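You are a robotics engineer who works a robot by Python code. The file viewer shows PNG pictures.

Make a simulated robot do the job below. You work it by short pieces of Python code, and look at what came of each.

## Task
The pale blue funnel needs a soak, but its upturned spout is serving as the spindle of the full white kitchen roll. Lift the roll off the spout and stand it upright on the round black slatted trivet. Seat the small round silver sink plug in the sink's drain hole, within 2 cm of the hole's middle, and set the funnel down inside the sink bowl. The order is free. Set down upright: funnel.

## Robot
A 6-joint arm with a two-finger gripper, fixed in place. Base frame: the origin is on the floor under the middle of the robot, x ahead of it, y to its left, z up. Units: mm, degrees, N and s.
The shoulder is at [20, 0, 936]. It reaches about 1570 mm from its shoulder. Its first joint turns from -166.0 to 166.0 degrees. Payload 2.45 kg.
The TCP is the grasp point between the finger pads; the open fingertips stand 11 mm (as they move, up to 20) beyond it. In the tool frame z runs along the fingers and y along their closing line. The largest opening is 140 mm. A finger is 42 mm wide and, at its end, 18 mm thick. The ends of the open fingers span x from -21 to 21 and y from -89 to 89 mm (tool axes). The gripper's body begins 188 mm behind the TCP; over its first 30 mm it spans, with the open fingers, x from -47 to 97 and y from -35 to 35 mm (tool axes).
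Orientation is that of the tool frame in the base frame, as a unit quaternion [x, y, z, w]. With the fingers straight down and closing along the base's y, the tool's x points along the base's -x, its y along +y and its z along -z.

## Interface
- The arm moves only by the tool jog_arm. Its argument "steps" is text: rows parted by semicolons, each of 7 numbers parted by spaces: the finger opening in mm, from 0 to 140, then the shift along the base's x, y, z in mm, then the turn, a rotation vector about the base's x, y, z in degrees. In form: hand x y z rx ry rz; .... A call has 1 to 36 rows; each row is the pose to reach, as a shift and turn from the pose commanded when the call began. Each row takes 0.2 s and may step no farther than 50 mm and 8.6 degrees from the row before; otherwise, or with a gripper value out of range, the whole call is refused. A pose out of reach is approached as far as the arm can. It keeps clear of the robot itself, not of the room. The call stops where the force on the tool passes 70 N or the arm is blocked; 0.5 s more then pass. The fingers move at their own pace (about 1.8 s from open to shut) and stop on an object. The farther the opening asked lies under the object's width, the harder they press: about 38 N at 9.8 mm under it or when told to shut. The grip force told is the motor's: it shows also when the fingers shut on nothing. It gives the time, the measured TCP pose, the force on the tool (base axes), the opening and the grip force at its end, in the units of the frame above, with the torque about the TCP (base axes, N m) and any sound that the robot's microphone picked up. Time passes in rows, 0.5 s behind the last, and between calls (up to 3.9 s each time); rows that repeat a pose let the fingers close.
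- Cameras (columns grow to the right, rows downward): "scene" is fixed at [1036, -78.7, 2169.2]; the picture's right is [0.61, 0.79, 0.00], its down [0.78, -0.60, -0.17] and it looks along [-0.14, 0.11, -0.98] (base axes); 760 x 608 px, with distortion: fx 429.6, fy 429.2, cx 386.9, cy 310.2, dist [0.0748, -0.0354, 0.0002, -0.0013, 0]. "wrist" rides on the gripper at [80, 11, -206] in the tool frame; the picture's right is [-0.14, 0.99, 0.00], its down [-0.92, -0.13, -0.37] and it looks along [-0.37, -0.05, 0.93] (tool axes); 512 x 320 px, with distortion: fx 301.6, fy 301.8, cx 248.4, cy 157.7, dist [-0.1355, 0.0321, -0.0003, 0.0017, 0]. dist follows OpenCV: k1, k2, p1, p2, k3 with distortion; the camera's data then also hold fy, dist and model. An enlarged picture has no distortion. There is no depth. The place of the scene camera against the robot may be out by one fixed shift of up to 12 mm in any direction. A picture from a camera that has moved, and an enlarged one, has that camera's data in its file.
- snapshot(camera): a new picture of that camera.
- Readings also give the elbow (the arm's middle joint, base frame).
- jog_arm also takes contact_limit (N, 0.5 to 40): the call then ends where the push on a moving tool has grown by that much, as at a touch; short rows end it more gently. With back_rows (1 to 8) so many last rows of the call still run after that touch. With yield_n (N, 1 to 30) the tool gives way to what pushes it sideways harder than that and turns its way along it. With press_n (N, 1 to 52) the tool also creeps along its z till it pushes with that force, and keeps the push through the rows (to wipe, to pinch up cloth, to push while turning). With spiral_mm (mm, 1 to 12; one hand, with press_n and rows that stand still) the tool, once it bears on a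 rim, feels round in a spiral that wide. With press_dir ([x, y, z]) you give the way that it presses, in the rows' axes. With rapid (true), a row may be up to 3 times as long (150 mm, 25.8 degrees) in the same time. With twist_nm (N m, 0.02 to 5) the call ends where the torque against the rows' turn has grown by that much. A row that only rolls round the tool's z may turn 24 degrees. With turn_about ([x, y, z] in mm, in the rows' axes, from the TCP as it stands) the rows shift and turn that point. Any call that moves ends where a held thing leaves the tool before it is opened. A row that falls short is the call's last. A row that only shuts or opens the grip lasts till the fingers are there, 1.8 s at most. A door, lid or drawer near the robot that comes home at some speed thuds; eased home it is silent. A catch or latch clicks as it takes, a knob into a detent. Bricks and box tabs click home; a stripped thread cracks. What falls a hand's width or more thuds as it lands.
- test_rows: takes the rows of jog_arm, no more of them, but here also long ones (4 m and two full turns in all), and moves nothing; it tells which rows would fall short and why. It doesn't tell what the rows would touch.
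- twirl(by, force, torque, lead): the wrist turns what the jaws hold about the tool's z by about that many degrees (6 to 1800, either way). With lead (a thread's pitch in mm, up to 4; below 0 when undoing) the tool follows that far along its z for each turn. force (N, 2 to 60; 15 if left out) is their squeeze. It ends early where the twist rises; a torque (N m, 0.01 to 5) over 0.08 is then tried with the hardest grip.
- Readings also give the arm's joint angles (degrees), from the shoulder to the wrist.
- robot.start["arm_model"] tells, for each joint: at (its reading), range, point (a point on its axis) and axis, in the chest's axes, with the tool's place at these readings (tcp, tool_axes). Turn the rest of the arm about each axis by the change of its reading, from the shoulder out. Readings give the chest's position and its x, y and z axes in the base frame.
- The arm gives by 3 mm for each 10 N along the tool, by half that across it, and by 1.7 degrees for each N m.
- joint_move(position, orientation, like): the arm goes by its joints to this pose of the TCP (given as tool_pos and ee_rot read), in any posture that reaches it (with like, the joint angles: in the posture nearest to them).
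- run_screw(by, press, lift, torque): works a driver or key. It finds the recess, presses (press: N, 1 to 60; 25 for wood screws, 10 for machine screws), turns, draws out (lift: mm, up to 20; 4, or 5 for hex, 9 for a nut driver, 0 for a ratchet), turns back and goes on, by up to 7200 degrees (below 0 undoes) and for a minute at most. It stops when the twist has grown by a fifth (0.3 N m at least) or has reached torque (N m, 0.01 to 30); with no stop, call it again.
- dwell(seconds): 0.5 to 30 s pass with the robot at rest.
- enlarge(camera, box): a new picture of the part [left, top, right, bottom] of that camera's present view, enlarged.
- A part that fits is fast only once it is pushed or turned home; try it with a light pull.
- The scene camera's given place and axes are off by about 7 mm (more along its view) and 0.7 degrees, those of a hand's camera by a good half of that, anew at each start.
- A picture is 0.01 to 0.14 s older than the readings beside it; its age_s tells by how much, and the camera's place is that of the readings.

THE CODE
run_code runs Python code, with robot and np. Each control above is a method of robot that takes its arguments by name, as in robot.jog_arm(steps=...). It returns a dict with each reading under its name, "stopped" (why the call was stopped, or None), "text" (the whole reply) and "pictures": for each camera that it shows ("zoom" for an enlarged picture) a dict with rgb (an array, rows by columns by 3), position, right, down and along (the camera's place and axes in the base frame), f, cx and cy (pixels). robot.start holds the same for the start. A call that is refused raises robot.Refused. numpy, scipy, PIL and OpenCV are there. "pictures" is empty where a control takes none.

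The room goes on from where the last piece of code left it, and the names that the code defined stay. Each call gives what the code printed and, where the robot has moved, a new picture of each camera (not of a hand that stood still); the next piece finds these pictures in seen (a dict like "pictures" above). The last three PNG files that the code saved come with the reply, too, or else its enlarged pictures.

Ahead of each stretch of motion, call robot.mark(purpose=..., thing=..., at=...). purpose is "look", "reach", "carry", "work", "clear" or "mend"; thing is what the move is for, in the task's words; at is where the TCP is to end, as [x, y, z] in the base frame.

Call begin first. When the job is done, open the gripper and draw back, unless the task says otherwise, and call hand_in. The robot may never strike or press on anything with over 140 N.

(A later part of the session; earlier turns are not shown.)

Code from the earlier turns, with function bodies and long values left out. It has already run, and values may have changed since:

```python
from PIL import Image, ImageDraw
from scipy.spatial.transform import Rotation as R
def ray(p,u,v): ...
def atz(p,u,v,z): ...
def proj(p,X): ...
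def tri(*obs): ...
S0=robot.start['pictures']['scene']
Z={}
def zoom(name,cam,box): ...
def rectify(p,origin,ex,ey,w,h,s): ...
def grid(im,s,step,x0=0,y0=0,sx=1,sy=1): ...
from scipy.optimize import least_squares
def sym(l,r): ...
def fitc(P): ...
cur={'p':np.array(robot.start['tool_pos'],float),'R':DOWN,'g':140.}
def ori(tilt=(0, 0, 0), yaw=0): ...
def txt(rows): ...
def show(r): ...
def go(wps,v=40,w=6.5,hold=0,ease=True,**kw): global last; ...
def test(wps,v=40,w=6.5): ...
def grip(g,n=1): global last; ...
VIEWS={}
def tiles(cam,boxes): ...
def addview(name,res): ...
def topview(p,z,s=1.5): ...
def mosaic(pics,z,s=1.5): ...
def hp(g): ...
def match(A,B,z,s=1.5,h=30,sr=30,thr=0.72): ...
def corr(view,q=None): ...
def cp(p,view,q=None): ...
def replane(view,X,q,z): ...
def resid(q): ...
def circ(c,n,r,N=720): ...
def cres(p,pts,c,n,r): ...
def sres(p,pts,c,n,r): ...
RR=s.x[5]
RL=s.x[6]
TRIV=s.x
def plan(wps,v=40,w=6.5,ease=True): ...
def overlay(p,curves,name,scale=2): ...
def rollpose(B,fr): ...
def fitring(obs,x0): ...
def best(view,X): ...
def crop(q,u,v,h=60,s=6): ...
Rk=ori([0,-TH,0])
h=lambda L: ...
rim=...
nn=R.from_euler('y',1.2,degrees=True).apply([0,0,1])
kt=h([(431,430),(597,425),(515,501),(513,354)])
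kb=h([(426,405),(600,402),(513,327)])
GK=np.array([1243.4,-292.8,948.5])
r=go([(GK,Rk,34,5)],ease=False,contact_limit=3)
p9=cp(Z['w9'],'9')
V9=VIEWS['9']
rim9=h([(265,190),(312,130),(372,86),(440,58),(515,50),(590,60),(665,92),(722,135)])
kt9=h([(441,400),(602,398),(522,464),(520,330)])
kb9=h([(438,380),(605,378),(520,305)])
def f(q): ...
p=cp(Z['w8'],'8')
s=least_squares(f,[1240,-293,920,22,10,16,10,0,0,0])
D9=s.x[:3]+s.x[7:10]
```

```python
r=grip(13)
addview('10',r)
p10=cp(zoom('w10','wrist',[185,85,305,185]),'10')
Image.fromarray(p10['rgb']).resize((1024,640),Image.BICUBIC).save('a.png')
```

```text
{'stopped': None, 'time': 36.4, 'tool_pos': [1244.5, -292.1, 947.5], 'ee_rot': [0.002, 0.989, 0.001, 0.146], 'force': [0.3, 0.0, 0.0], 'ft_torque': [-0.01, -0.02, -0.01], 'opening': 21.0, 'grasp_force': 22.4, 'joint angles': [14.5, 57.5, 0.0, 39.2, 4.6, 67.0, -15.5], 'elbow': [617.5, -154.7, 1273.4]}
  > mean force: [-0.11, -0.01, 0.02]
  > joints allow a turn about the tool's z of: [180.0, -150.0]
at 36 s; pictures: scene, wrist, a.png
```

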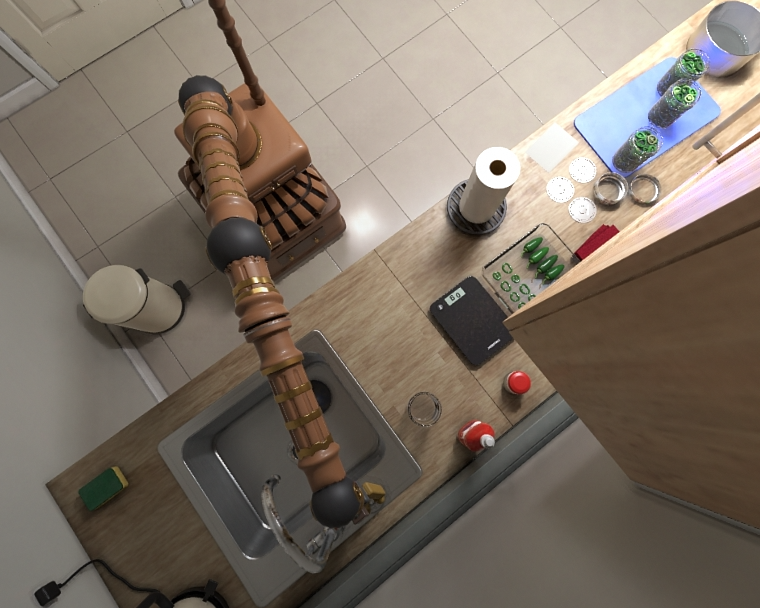

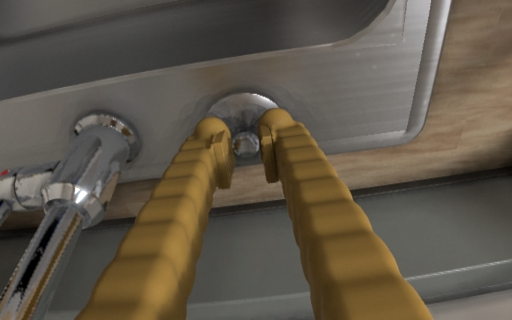

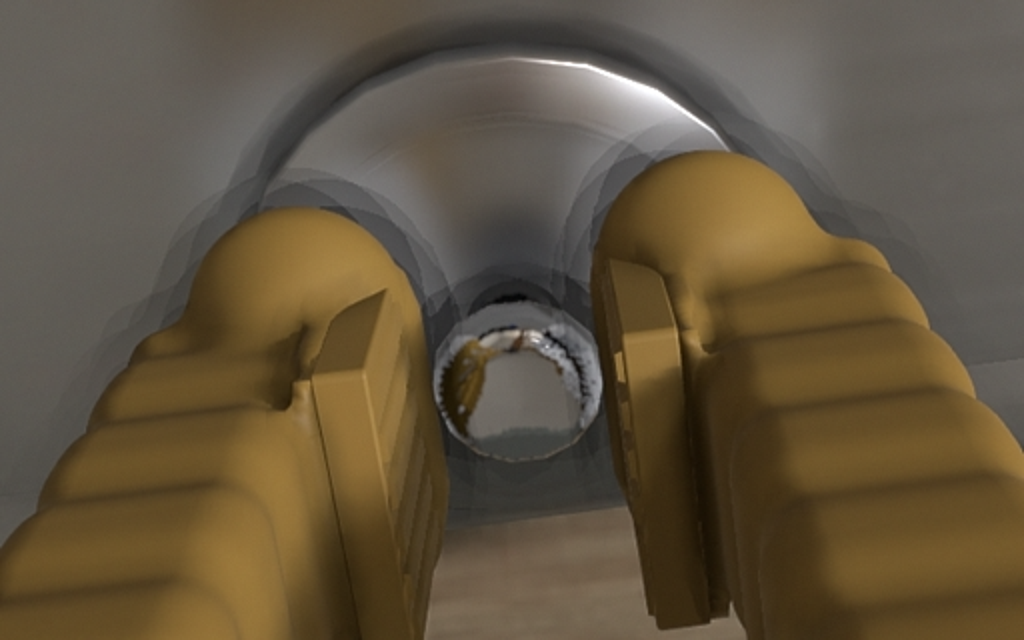

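```python
tapP=np.array([(1047,-407,1115),(1045,-407,1164),(1050,-407,1202),(1065,-407,1232),(1097,-407,1263),(1142,-407,1274),(1188,-407,1258),(1234,-407,1204),(1238,-407,1135),(1239,-407,919)],float)
tapP=np.vstack([np.linspace(a,b,15) for a,b in zip(tapP[:-1],tapP[1:])])
fun=np.array([[924,-290,z] for z in np.linspace(748,869,30)]); funr=np.interp(fun[:,2],[748,818,869],[58,9,6])
def clear(rows):
    for q in rows:
        t=cur['p']+q[1:4]; Rr=R.from_rotvec(np.radians(q[4:]))*cur['R']
        L=np.array([[0,0,z] for z in np.linspace(10,-320,34)]+[[70,11,-205]]); rad=np.r_[np.where(L[:-1,2]>-180,38,55),35]
        P=t+Rr.apply(L); wc=P[-2]; dirn=np.array([20,0,936+900])-wc; dirn/=np.linalg.norm(dirn)
        dh=np.array([-wc[0]+20,-wc[1],0]); dh/=np.linalg.norm(dh)
        P=np.vstack([P]+[wc+dh*k+[0,0,k*e] for k in (50,100,150,200,300) for e in (0,.6)]); rad=np.r_[rad,[55]*10]
        dt=(np.linalg.norm(P[:,None]-tapP[None],axis=2)-rad[:,None]-14).min(); df=(np.linalg.norm(P[:,None]-fun[None],axis=2)-rad[:,None]-funr[None]).min()
        print(t,round(dt),round(df))
PP=np.array([1032,-409.7,776.5])
wps=[([1238,-292.8,972],Rk,13,16),([1130,-294,978],Rk,13,36),([1062,-322,905],Rk,13,36),([1035,-392,830],Rk,13,32),(PP+[0,0,24],Rk,13,22)]
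rows,_=plan(wps); clear(rows); print(robot.test_rows(steps=txt(rows))['text'])
```

```text
[1243.1 -292.8  954.4] 46 281
[1241.1 -292.8  966.1] 45 286
[1220.  -292.9  974.8] 45 270
[1186.7 -293.2  976.7] 45 239
[1153.2 -293.6  977.7] 45 208
[1120.1 -294.8  976. ] 43 178
[1094.8 -301.6  955.7] 36 146
[1076.  -310.9  929.8] 31 120
[1061.  -323.2  903. ] 28 101
[1050.8 -340.7  881.3] 24 90
[1043.  -361.4  861.5] 21 79
[1037.1 -382.5  841.4] 24 74
[1033.8 -397.6  821.7] 30 73
[1032.3 -406.   807.8] 35 72
[1032.  -409.7  800.5] 37 73
every row is in reach
at 36 s; pictures: scene, wrist
```

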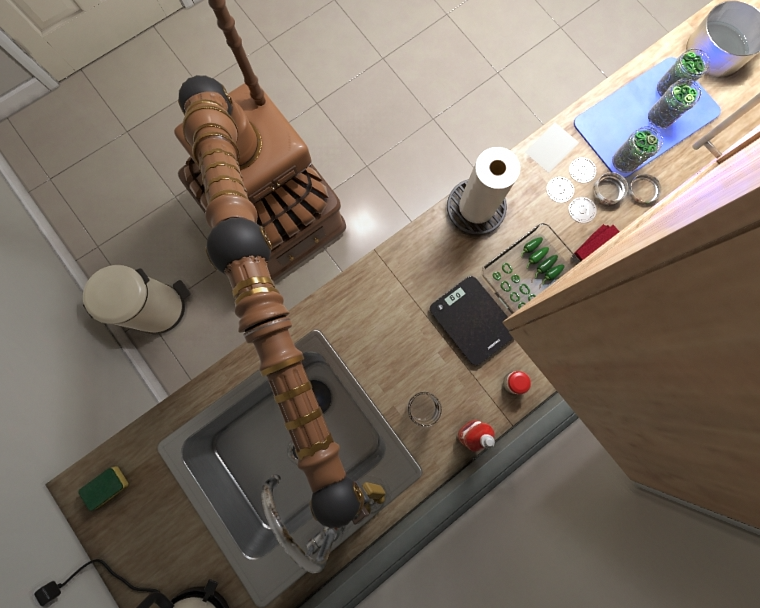

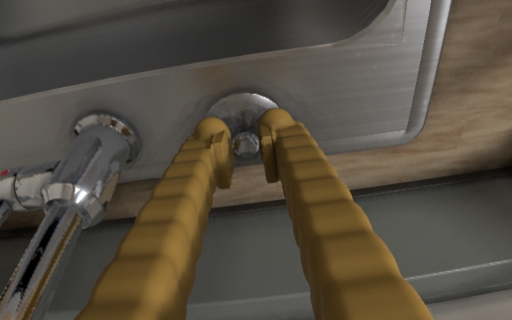

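```python
wps=[([1238,-292.8,972],Rk,13,16),([1115,-290,978],Rk,13,36),([1042,-308,905],Rk,13,36),([1026,-385,832],Rk,13,32),(PP+[0,0,24],Rk,13,22)]
rows,_=plan(wps); clear(rows)
robot.mark(purpose='carry',thing='sink plug',at=PP.round().tolist())
r=go(wps)
addview('11',r)
p11=cp(zoom('w11','wrist',[170,55,325,190]),'11')
overlay(p11,[circ([1033.2,-409.6,745.3],[0,0,1],46.1),circ([1033.2,-409.6,745.3],[0,0,1],31.2)],'a.png')
ps=cp(zoom('s11','scene',[245,400,345,480]),'s'); overlay(ps,[circ([1033.2,-409.6,745.3],[0,0,1],46.1)],'b.png',1)
```

```text
[1243.1 -292.8  954.8] 46 282
[1240.8 -292.8  967.2] 45 286
[1215.3 -292.2  975. ] 46 266
[1179.8 -291.2  976.8] 47 233
[1144.3 -290.4  977.7] 48 200
[1108.8 -290.1  977.3] 48 168
[1079.2 -293.7  958.7] 46 133
[1056.7 -299.7  931.9] 47 102
[1041.  -309.3  902.2] 50 79
[1033.7 -329.   878.8] 44 71
[1029.  -353.3  859.1] 38 65
[1026.3 -377.7  839.3] 36 64
[1026.7 -394.4  820.9] 37 65
[1029.6 -405.   807.4] 38 70
[1032.  -409.7  800.5] 37 73
{'stopped': None, 'time': 39.8, 'tool_pos': [1033.2, -408.5, 800.5], 'ee_rot': [0.002, 0.989, 0.001, 0.146], 'force': [-0.3, 0.0, 0.1], 'ft_torque': [-0.02, -0.02, -0.03], 'opening': 21.0, 'grasp_force': 22.7, 'joint angles': [24.0, 45.5, 0.0, 80.5, 10.9, 39.0, -31.3], 'elbow': [505.4, -218.8, 1389.6]}
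  > joints allow a turn about the tool's z of: [200.0, -140.0]
at 40 s; pictures: scene, wrist, a.png, b.png
```

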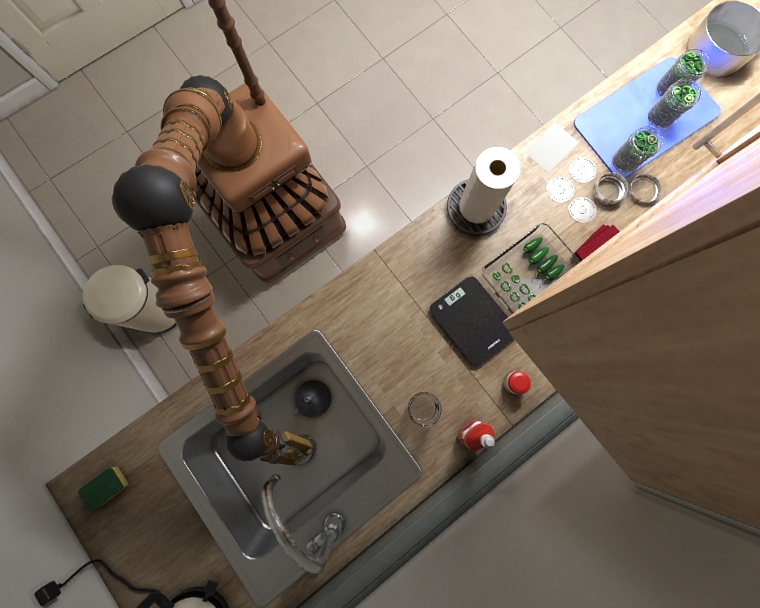

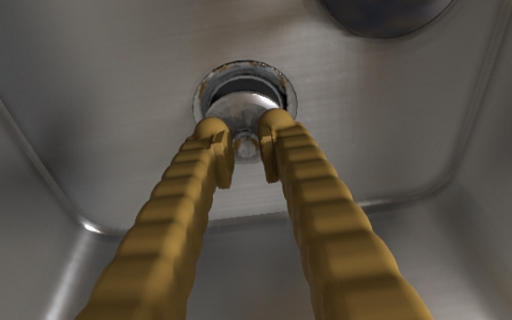

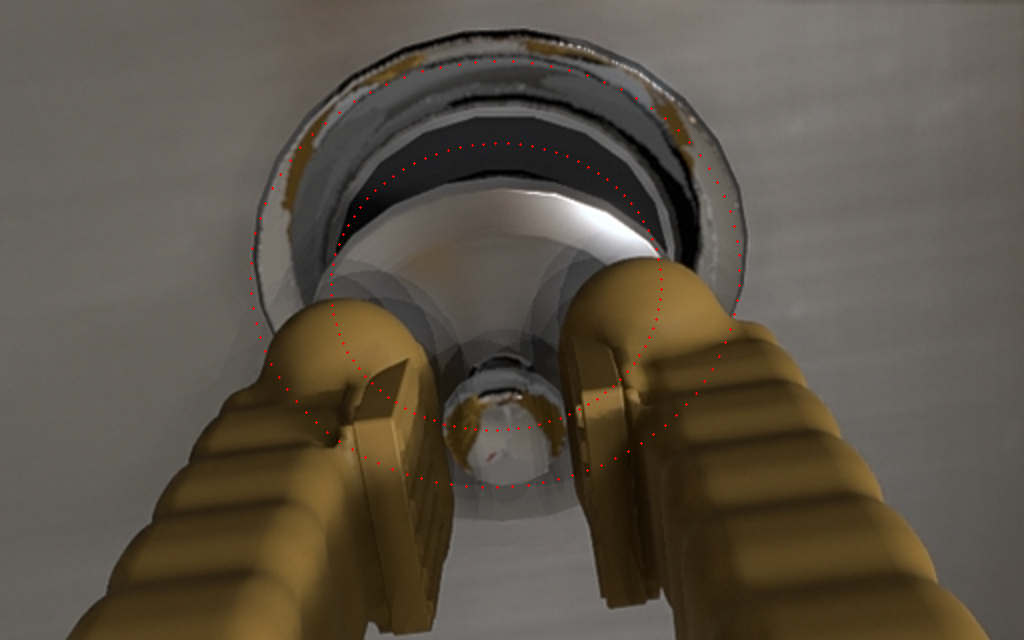

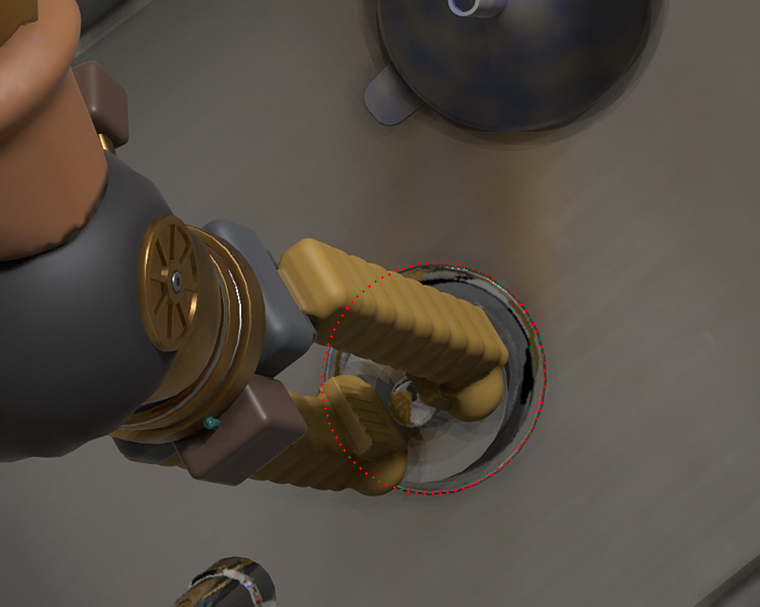

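```python
V=VIEWS['11']
flg=h([(253,258),(276,165),(340,88),(410,48),(500,29),(600,47),(680,100),(730,165),(747,240),(735,316),(271,332)])
s=least_squares(lambda q:cres(p11,flg,q,nn,46.1),[1028,-409,745]); print('flange',s.x,abs(s.fun).max()); FLG=s.x
pl=V['tcp']+V['R'].apply([9.3,-0.3,26]); print('plug nominal',pl)
s=least_squares(lambda q:np.r_[cres(p11,h([(318,292),(345,240),(395,203),(450,181),(505,175),(560,183),(615,208),(655,240)]),q,nn,34.2),cres(p11,h([(444,423),(567,421),(506,486)]),q+nn*21.9,nn,9.8)],pl); print('plug',s.x,abs(s.fun).max()); print('offset',FLG-s.x)
Image.fromarray(zoom('s11b','scene',[278,430,326,468])['rgb']).save('a.png')
print(atz(ps,412,402,795))
```

```text
flange [1028.3 -407.9  744.6] 0.5026901782555626
plug nominal [1031.8 -408.7  772.9]
plug [1028.5 -409.1  773.4] 1.0200794058256264
offset [ -0.2   1.3 -28.8]
[1035.4 -410.4  795. ]
at 40 s; pictures: a.png
```

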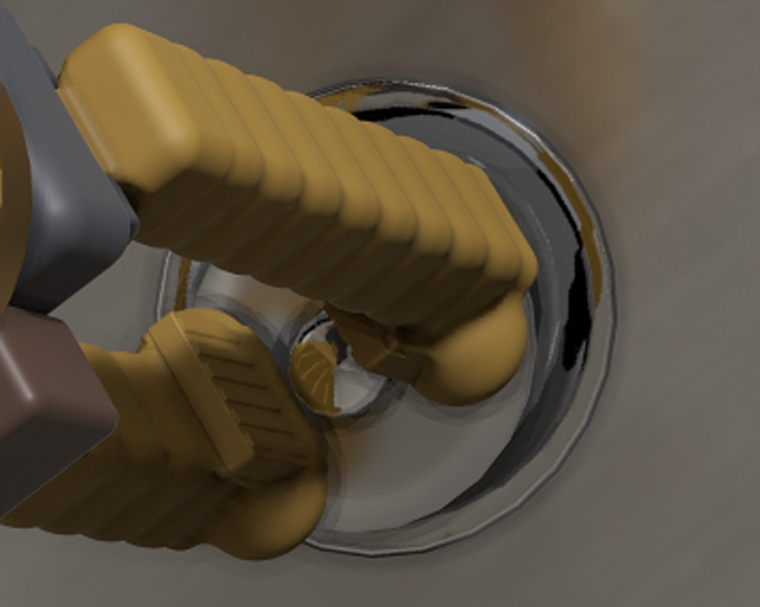

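```python
PS=cur['p']+[-1.8,1.0,0]
robot.mark(purpose='carry',thing='sink plug',at=[1030,-409,774])
r=go([(PS+[0,0,-14],Rk,13,5),(PS+[0,0,-38],Rk,13,3.5)],ease=False,contact_limit=5)
addview('12',r)
p12=cp(zoom('w12','wrist',[170,65,325,200]),'12')
Image.fromarray(p12['rgb']).resize((1024,640),Image.BICUBIC).save('a.png')
Image.fromarray(zoom('s12','scene',[278,430,326,468])['rgb']).save('b.png')
```

```text
{'stopped': "stopped in row 8: the force on the tool changed by as much as was asked; the commanded pose now lies on the row's line, as far along as the tool got", 'time': 42.0, 'tool_pos': [1032.3, -408.7, 775.4], 'ee_rot': [0.003, 0.989, 0.0, 0.146], 'force': [0.1, -0.2, 0.4], 'ft_torque': [0.02, -0.03, 0.0], 'opening': 21.0, 'grasp_force': 21.8, 'joint angles': [24.0, 46.6, 0.0, 81.3, 11.3, 37.2, -31.9], 'elbow': [515.3, -224.2, 1378.8]}
  > joints allow a turn about the tool's z of: [200.0, -140.0]
  > stopped in row 8: the force on the tool changed by as much as was asked; the commanded pose now lies on the row's line, as far along as the tool got
at 42 s; pictures: scene, wrist, a.png, b.png
```

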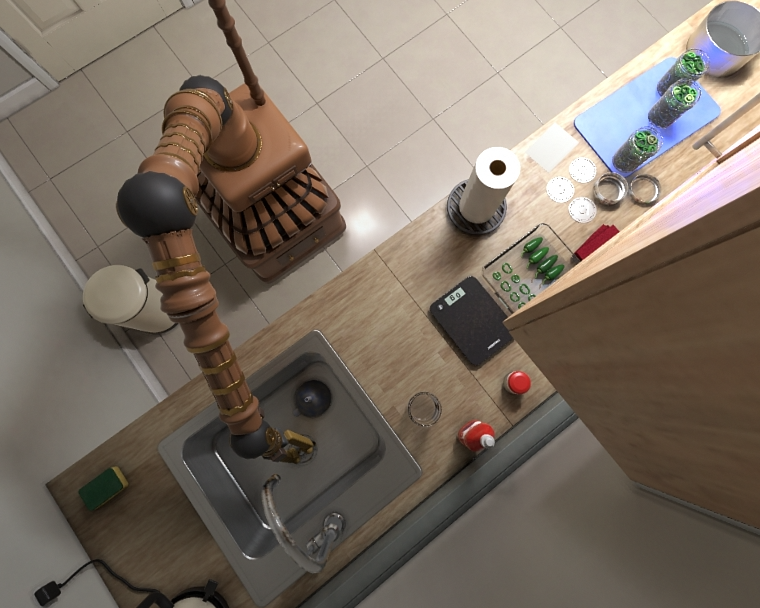

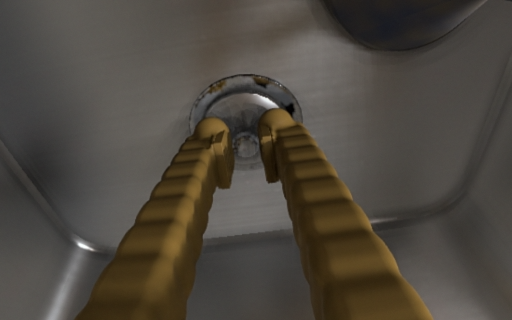

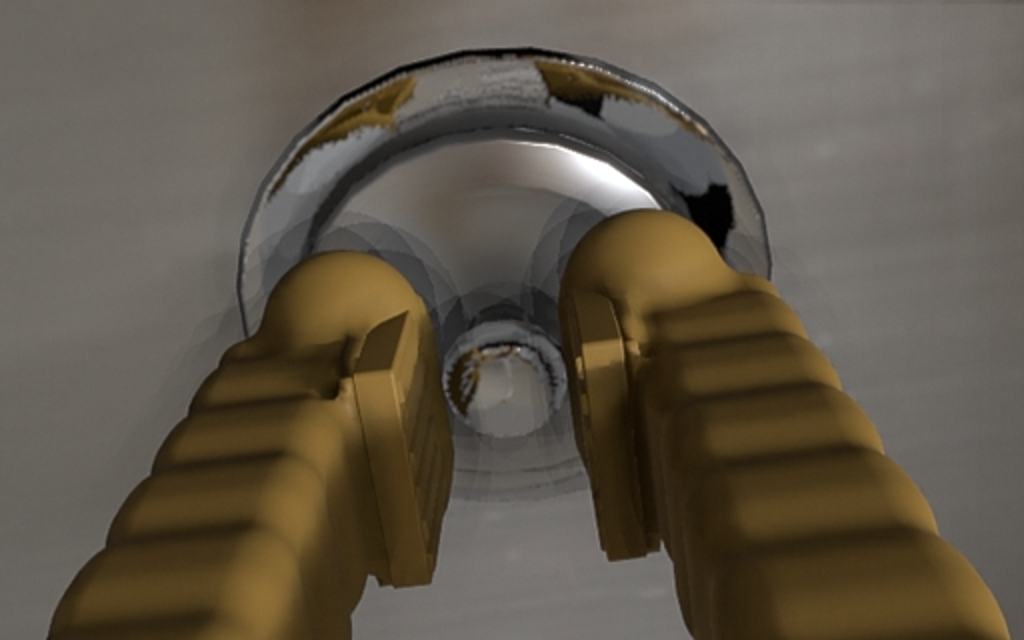

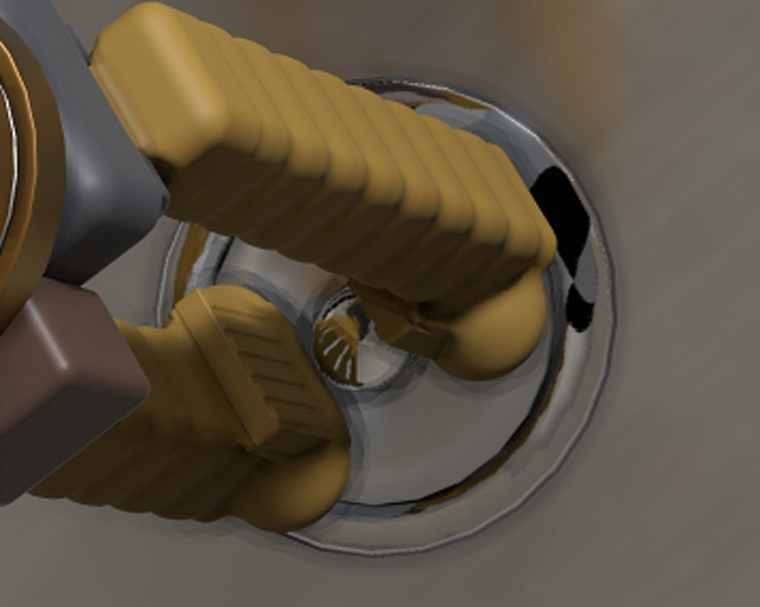

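```python
robot.mark(purpose='work',thing='sink plug',at=[1032,-409,773])
r=robot.jog_arm(steps=txt([[13,0,0,-1.5,0,0,0],[13,0,0,-3,0,0,0],[13,0,0,-3,0,0,0]])); show(r); cur['p']=cur['p']+[0,0,-3]
p12=zoom('w13','wrist',[170,65,325,200])
Image.fromarray(p12['rgb']).resize((1024,640),Image.BICUBIC).save('a.png')
```

```text
{'stopped': None, 'time': 42.6, 'tool_pos': [1031.8, -408.4, 775.4], 'ee_rot': [0.003, 0.989, 0.0, 0.147], 'force': [-1.0, 0.8, 6.0], 'ft_torque': [0.03, -0.02, 0.0], 'opening': 21.0, 'grasp_force': 22.5, 'joint angles': [24.0, 46.6, 0.0, 81.5, 11.4, 37.0, -31.9], 'elbow': [513.9, -221.9, 1386.3]}
  > joints allow a turn about the tool's z of: [200.0, -140.0]
at 43 s; pictures: scene, wrist, a.png
```

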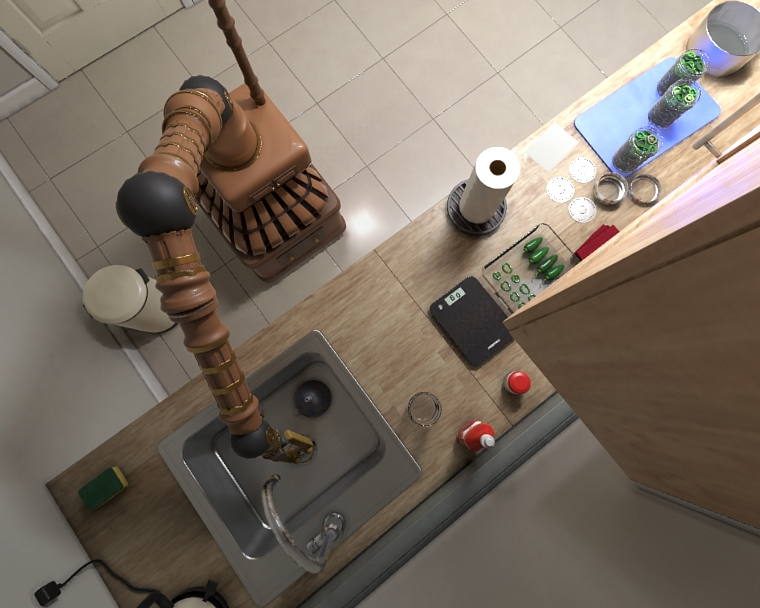

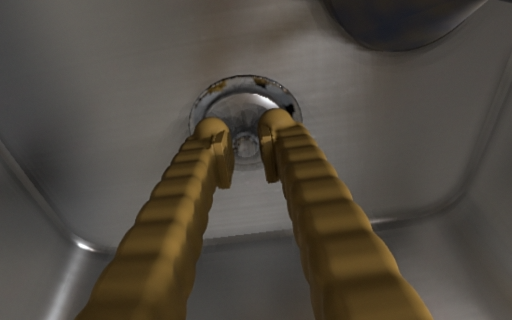

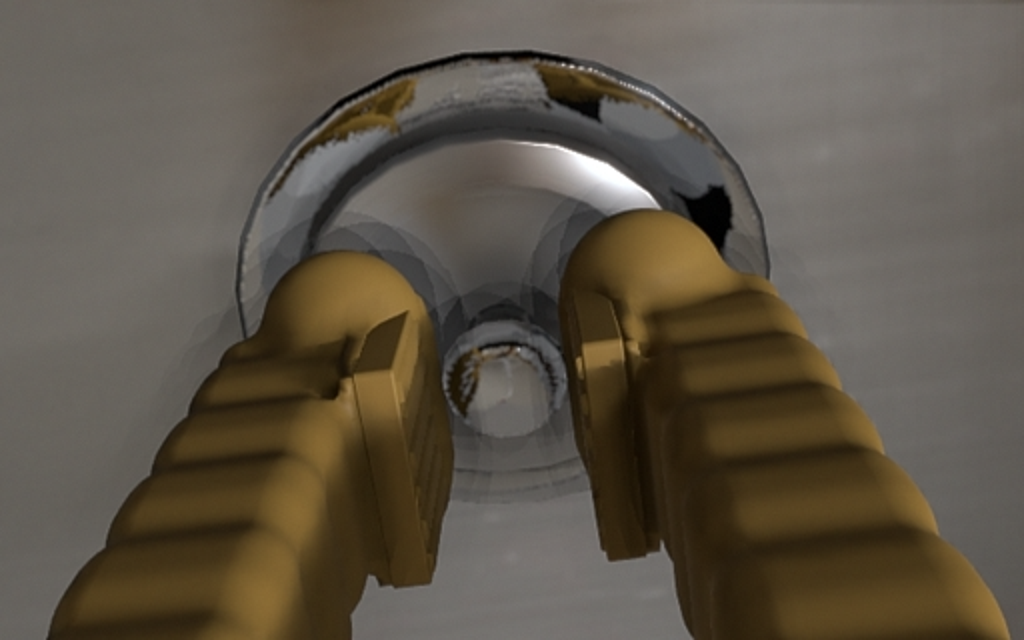

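```python
p0=cur['p'].copy()
END=[840,-400,1090]
robot.mark(purpose='clear',thing='sink plug',at=END)
sv=dict(cur); cur['p']=p0+[0,0,3]; cur['g']=42
wps=[(p0+[-6,0,35],Rk,42,18),([975,-408,905],Rk,60,36),(END,ori([0,-10,0]),140,40)]
rows,end=plan(wps); clear(rows); cur.update(sv)
rows[:,3]+=3
rows=np.vstack([[[13,0,0,3,0,0,0],[42,0,0,3,0,0,0]],rows])
r=robot.jog_arm(steps=txt(rows)); show(r); cur.update(p=end[0],R=end[1],g=140)
ps=cp(zoom('sf','scene',[268,370,358,475]),'s')
overlay(ps,[circ([1033.2,-409.6,745.3],[0,0,1],46.1)],'a.png',1)
pt=cp(zoom('st','scene',[430,135,550,245]),'s')
overlay(pt,[circ(TRIV[:3],[0,0,1],TRIV[3]),circ(TRIV[:3],[0,0,1],RR),circ(TRIV[:3]+[0,0,RL],[0,0,1],RR)],'b.png',1)
Sf=robot.snapshot(camera='scene')['pictures']['scene']
Image.fromarray(np.clip(np.abs(Sf['rgb'].astype(int)-S0['rgb'])*3,0,255).astype(np.uint8)).save('c.png')
```

```text
[1031.8 -408.7  782.1] 42 68
[1029.2 -408.7  795.2] 41 69
[1023.8 -408.7  815.6] 41 71
[1009.6 -408.5  845.9] 46 76
[ 993.  -408.3  875.1] 53 86
[ 975.7 -408.   903.8] 61 88
[ 956.1 -407.5  935.3] 74 91
[ 935.5 -406.5  966.4] 91 103
[ 914.  -405.3  996.8] 107 121
[ 891.7 -403.8 1026.5] 120 145
[ 868.6 -402.2 1055.7] 135 172
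[ 849.7 -400.7 1078.7] 149 196
[ 840. -400. 1090.] 156 208
{'stopped': None, 'time': 46.7, 'tool_pos': [838.3, -398.8, 1088.7], 'ee_rot': [0.0, 0.996, 0.0, 0.089], 'force': [-0.3, 0.2, -0.1], 'ft_torque': [-0.02, 0.03, -0.01], 'opening': 139.6, 'grasp_force': 0.0, 'joint angles': [27.7, 24.0, 0.0, 87.1, 5.6, 59.9, -30.1], 'elbow': [312.7, -153.1, 1557.2]}
  > joints allow a turn about the tool's z of: [200.0, -140.0]
at 47 s; pictures: scene, wrist, a.png, b.png, c.png
```

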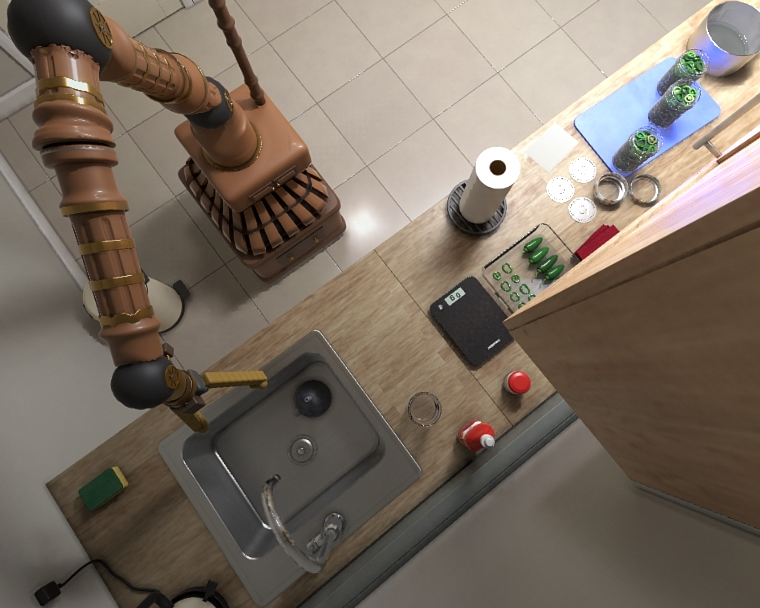

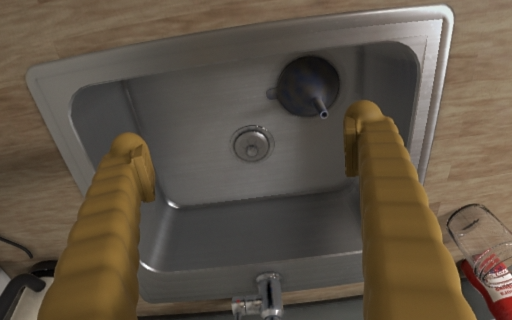

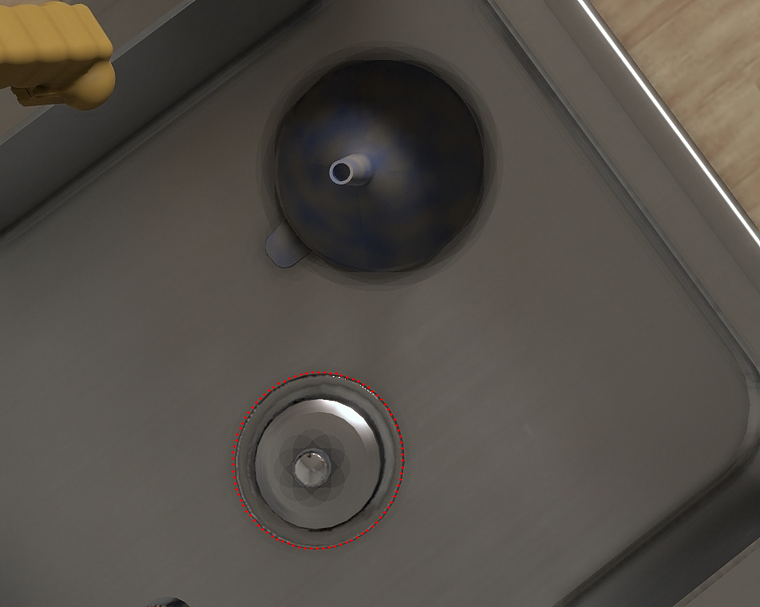

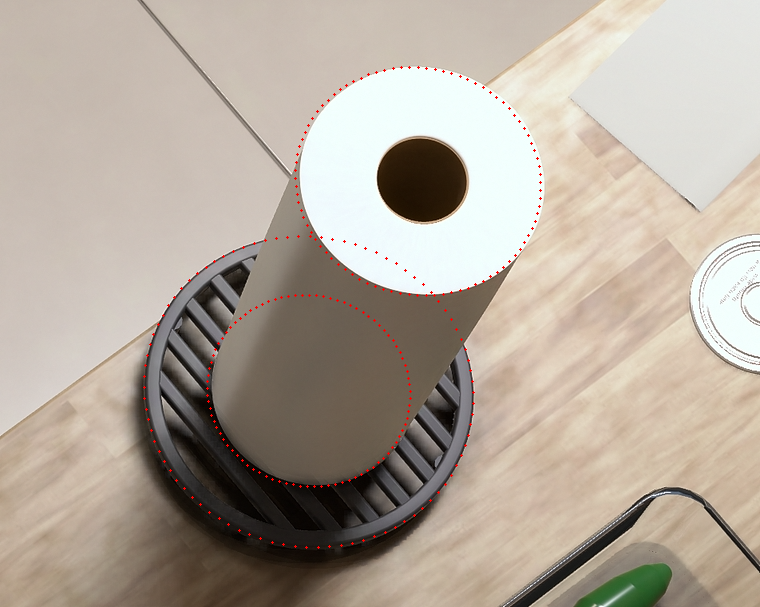

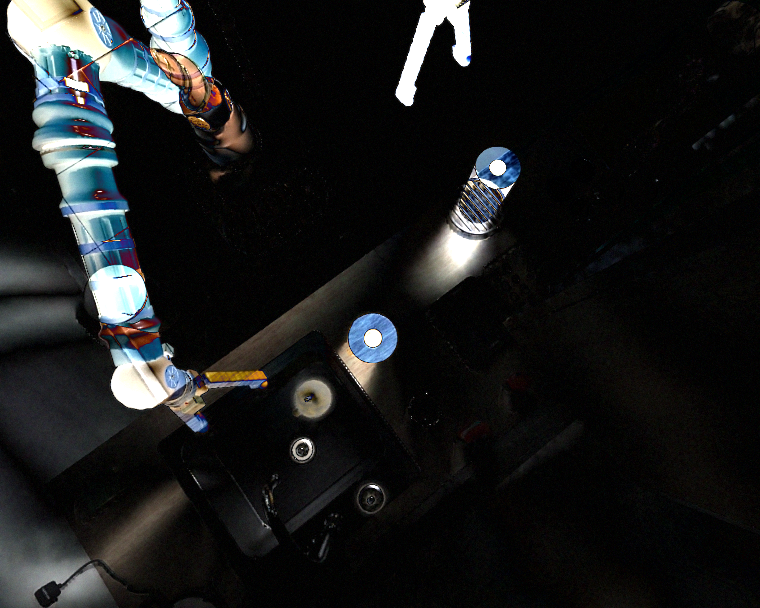

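Request:
hand_in()

```text
Handed in.
```

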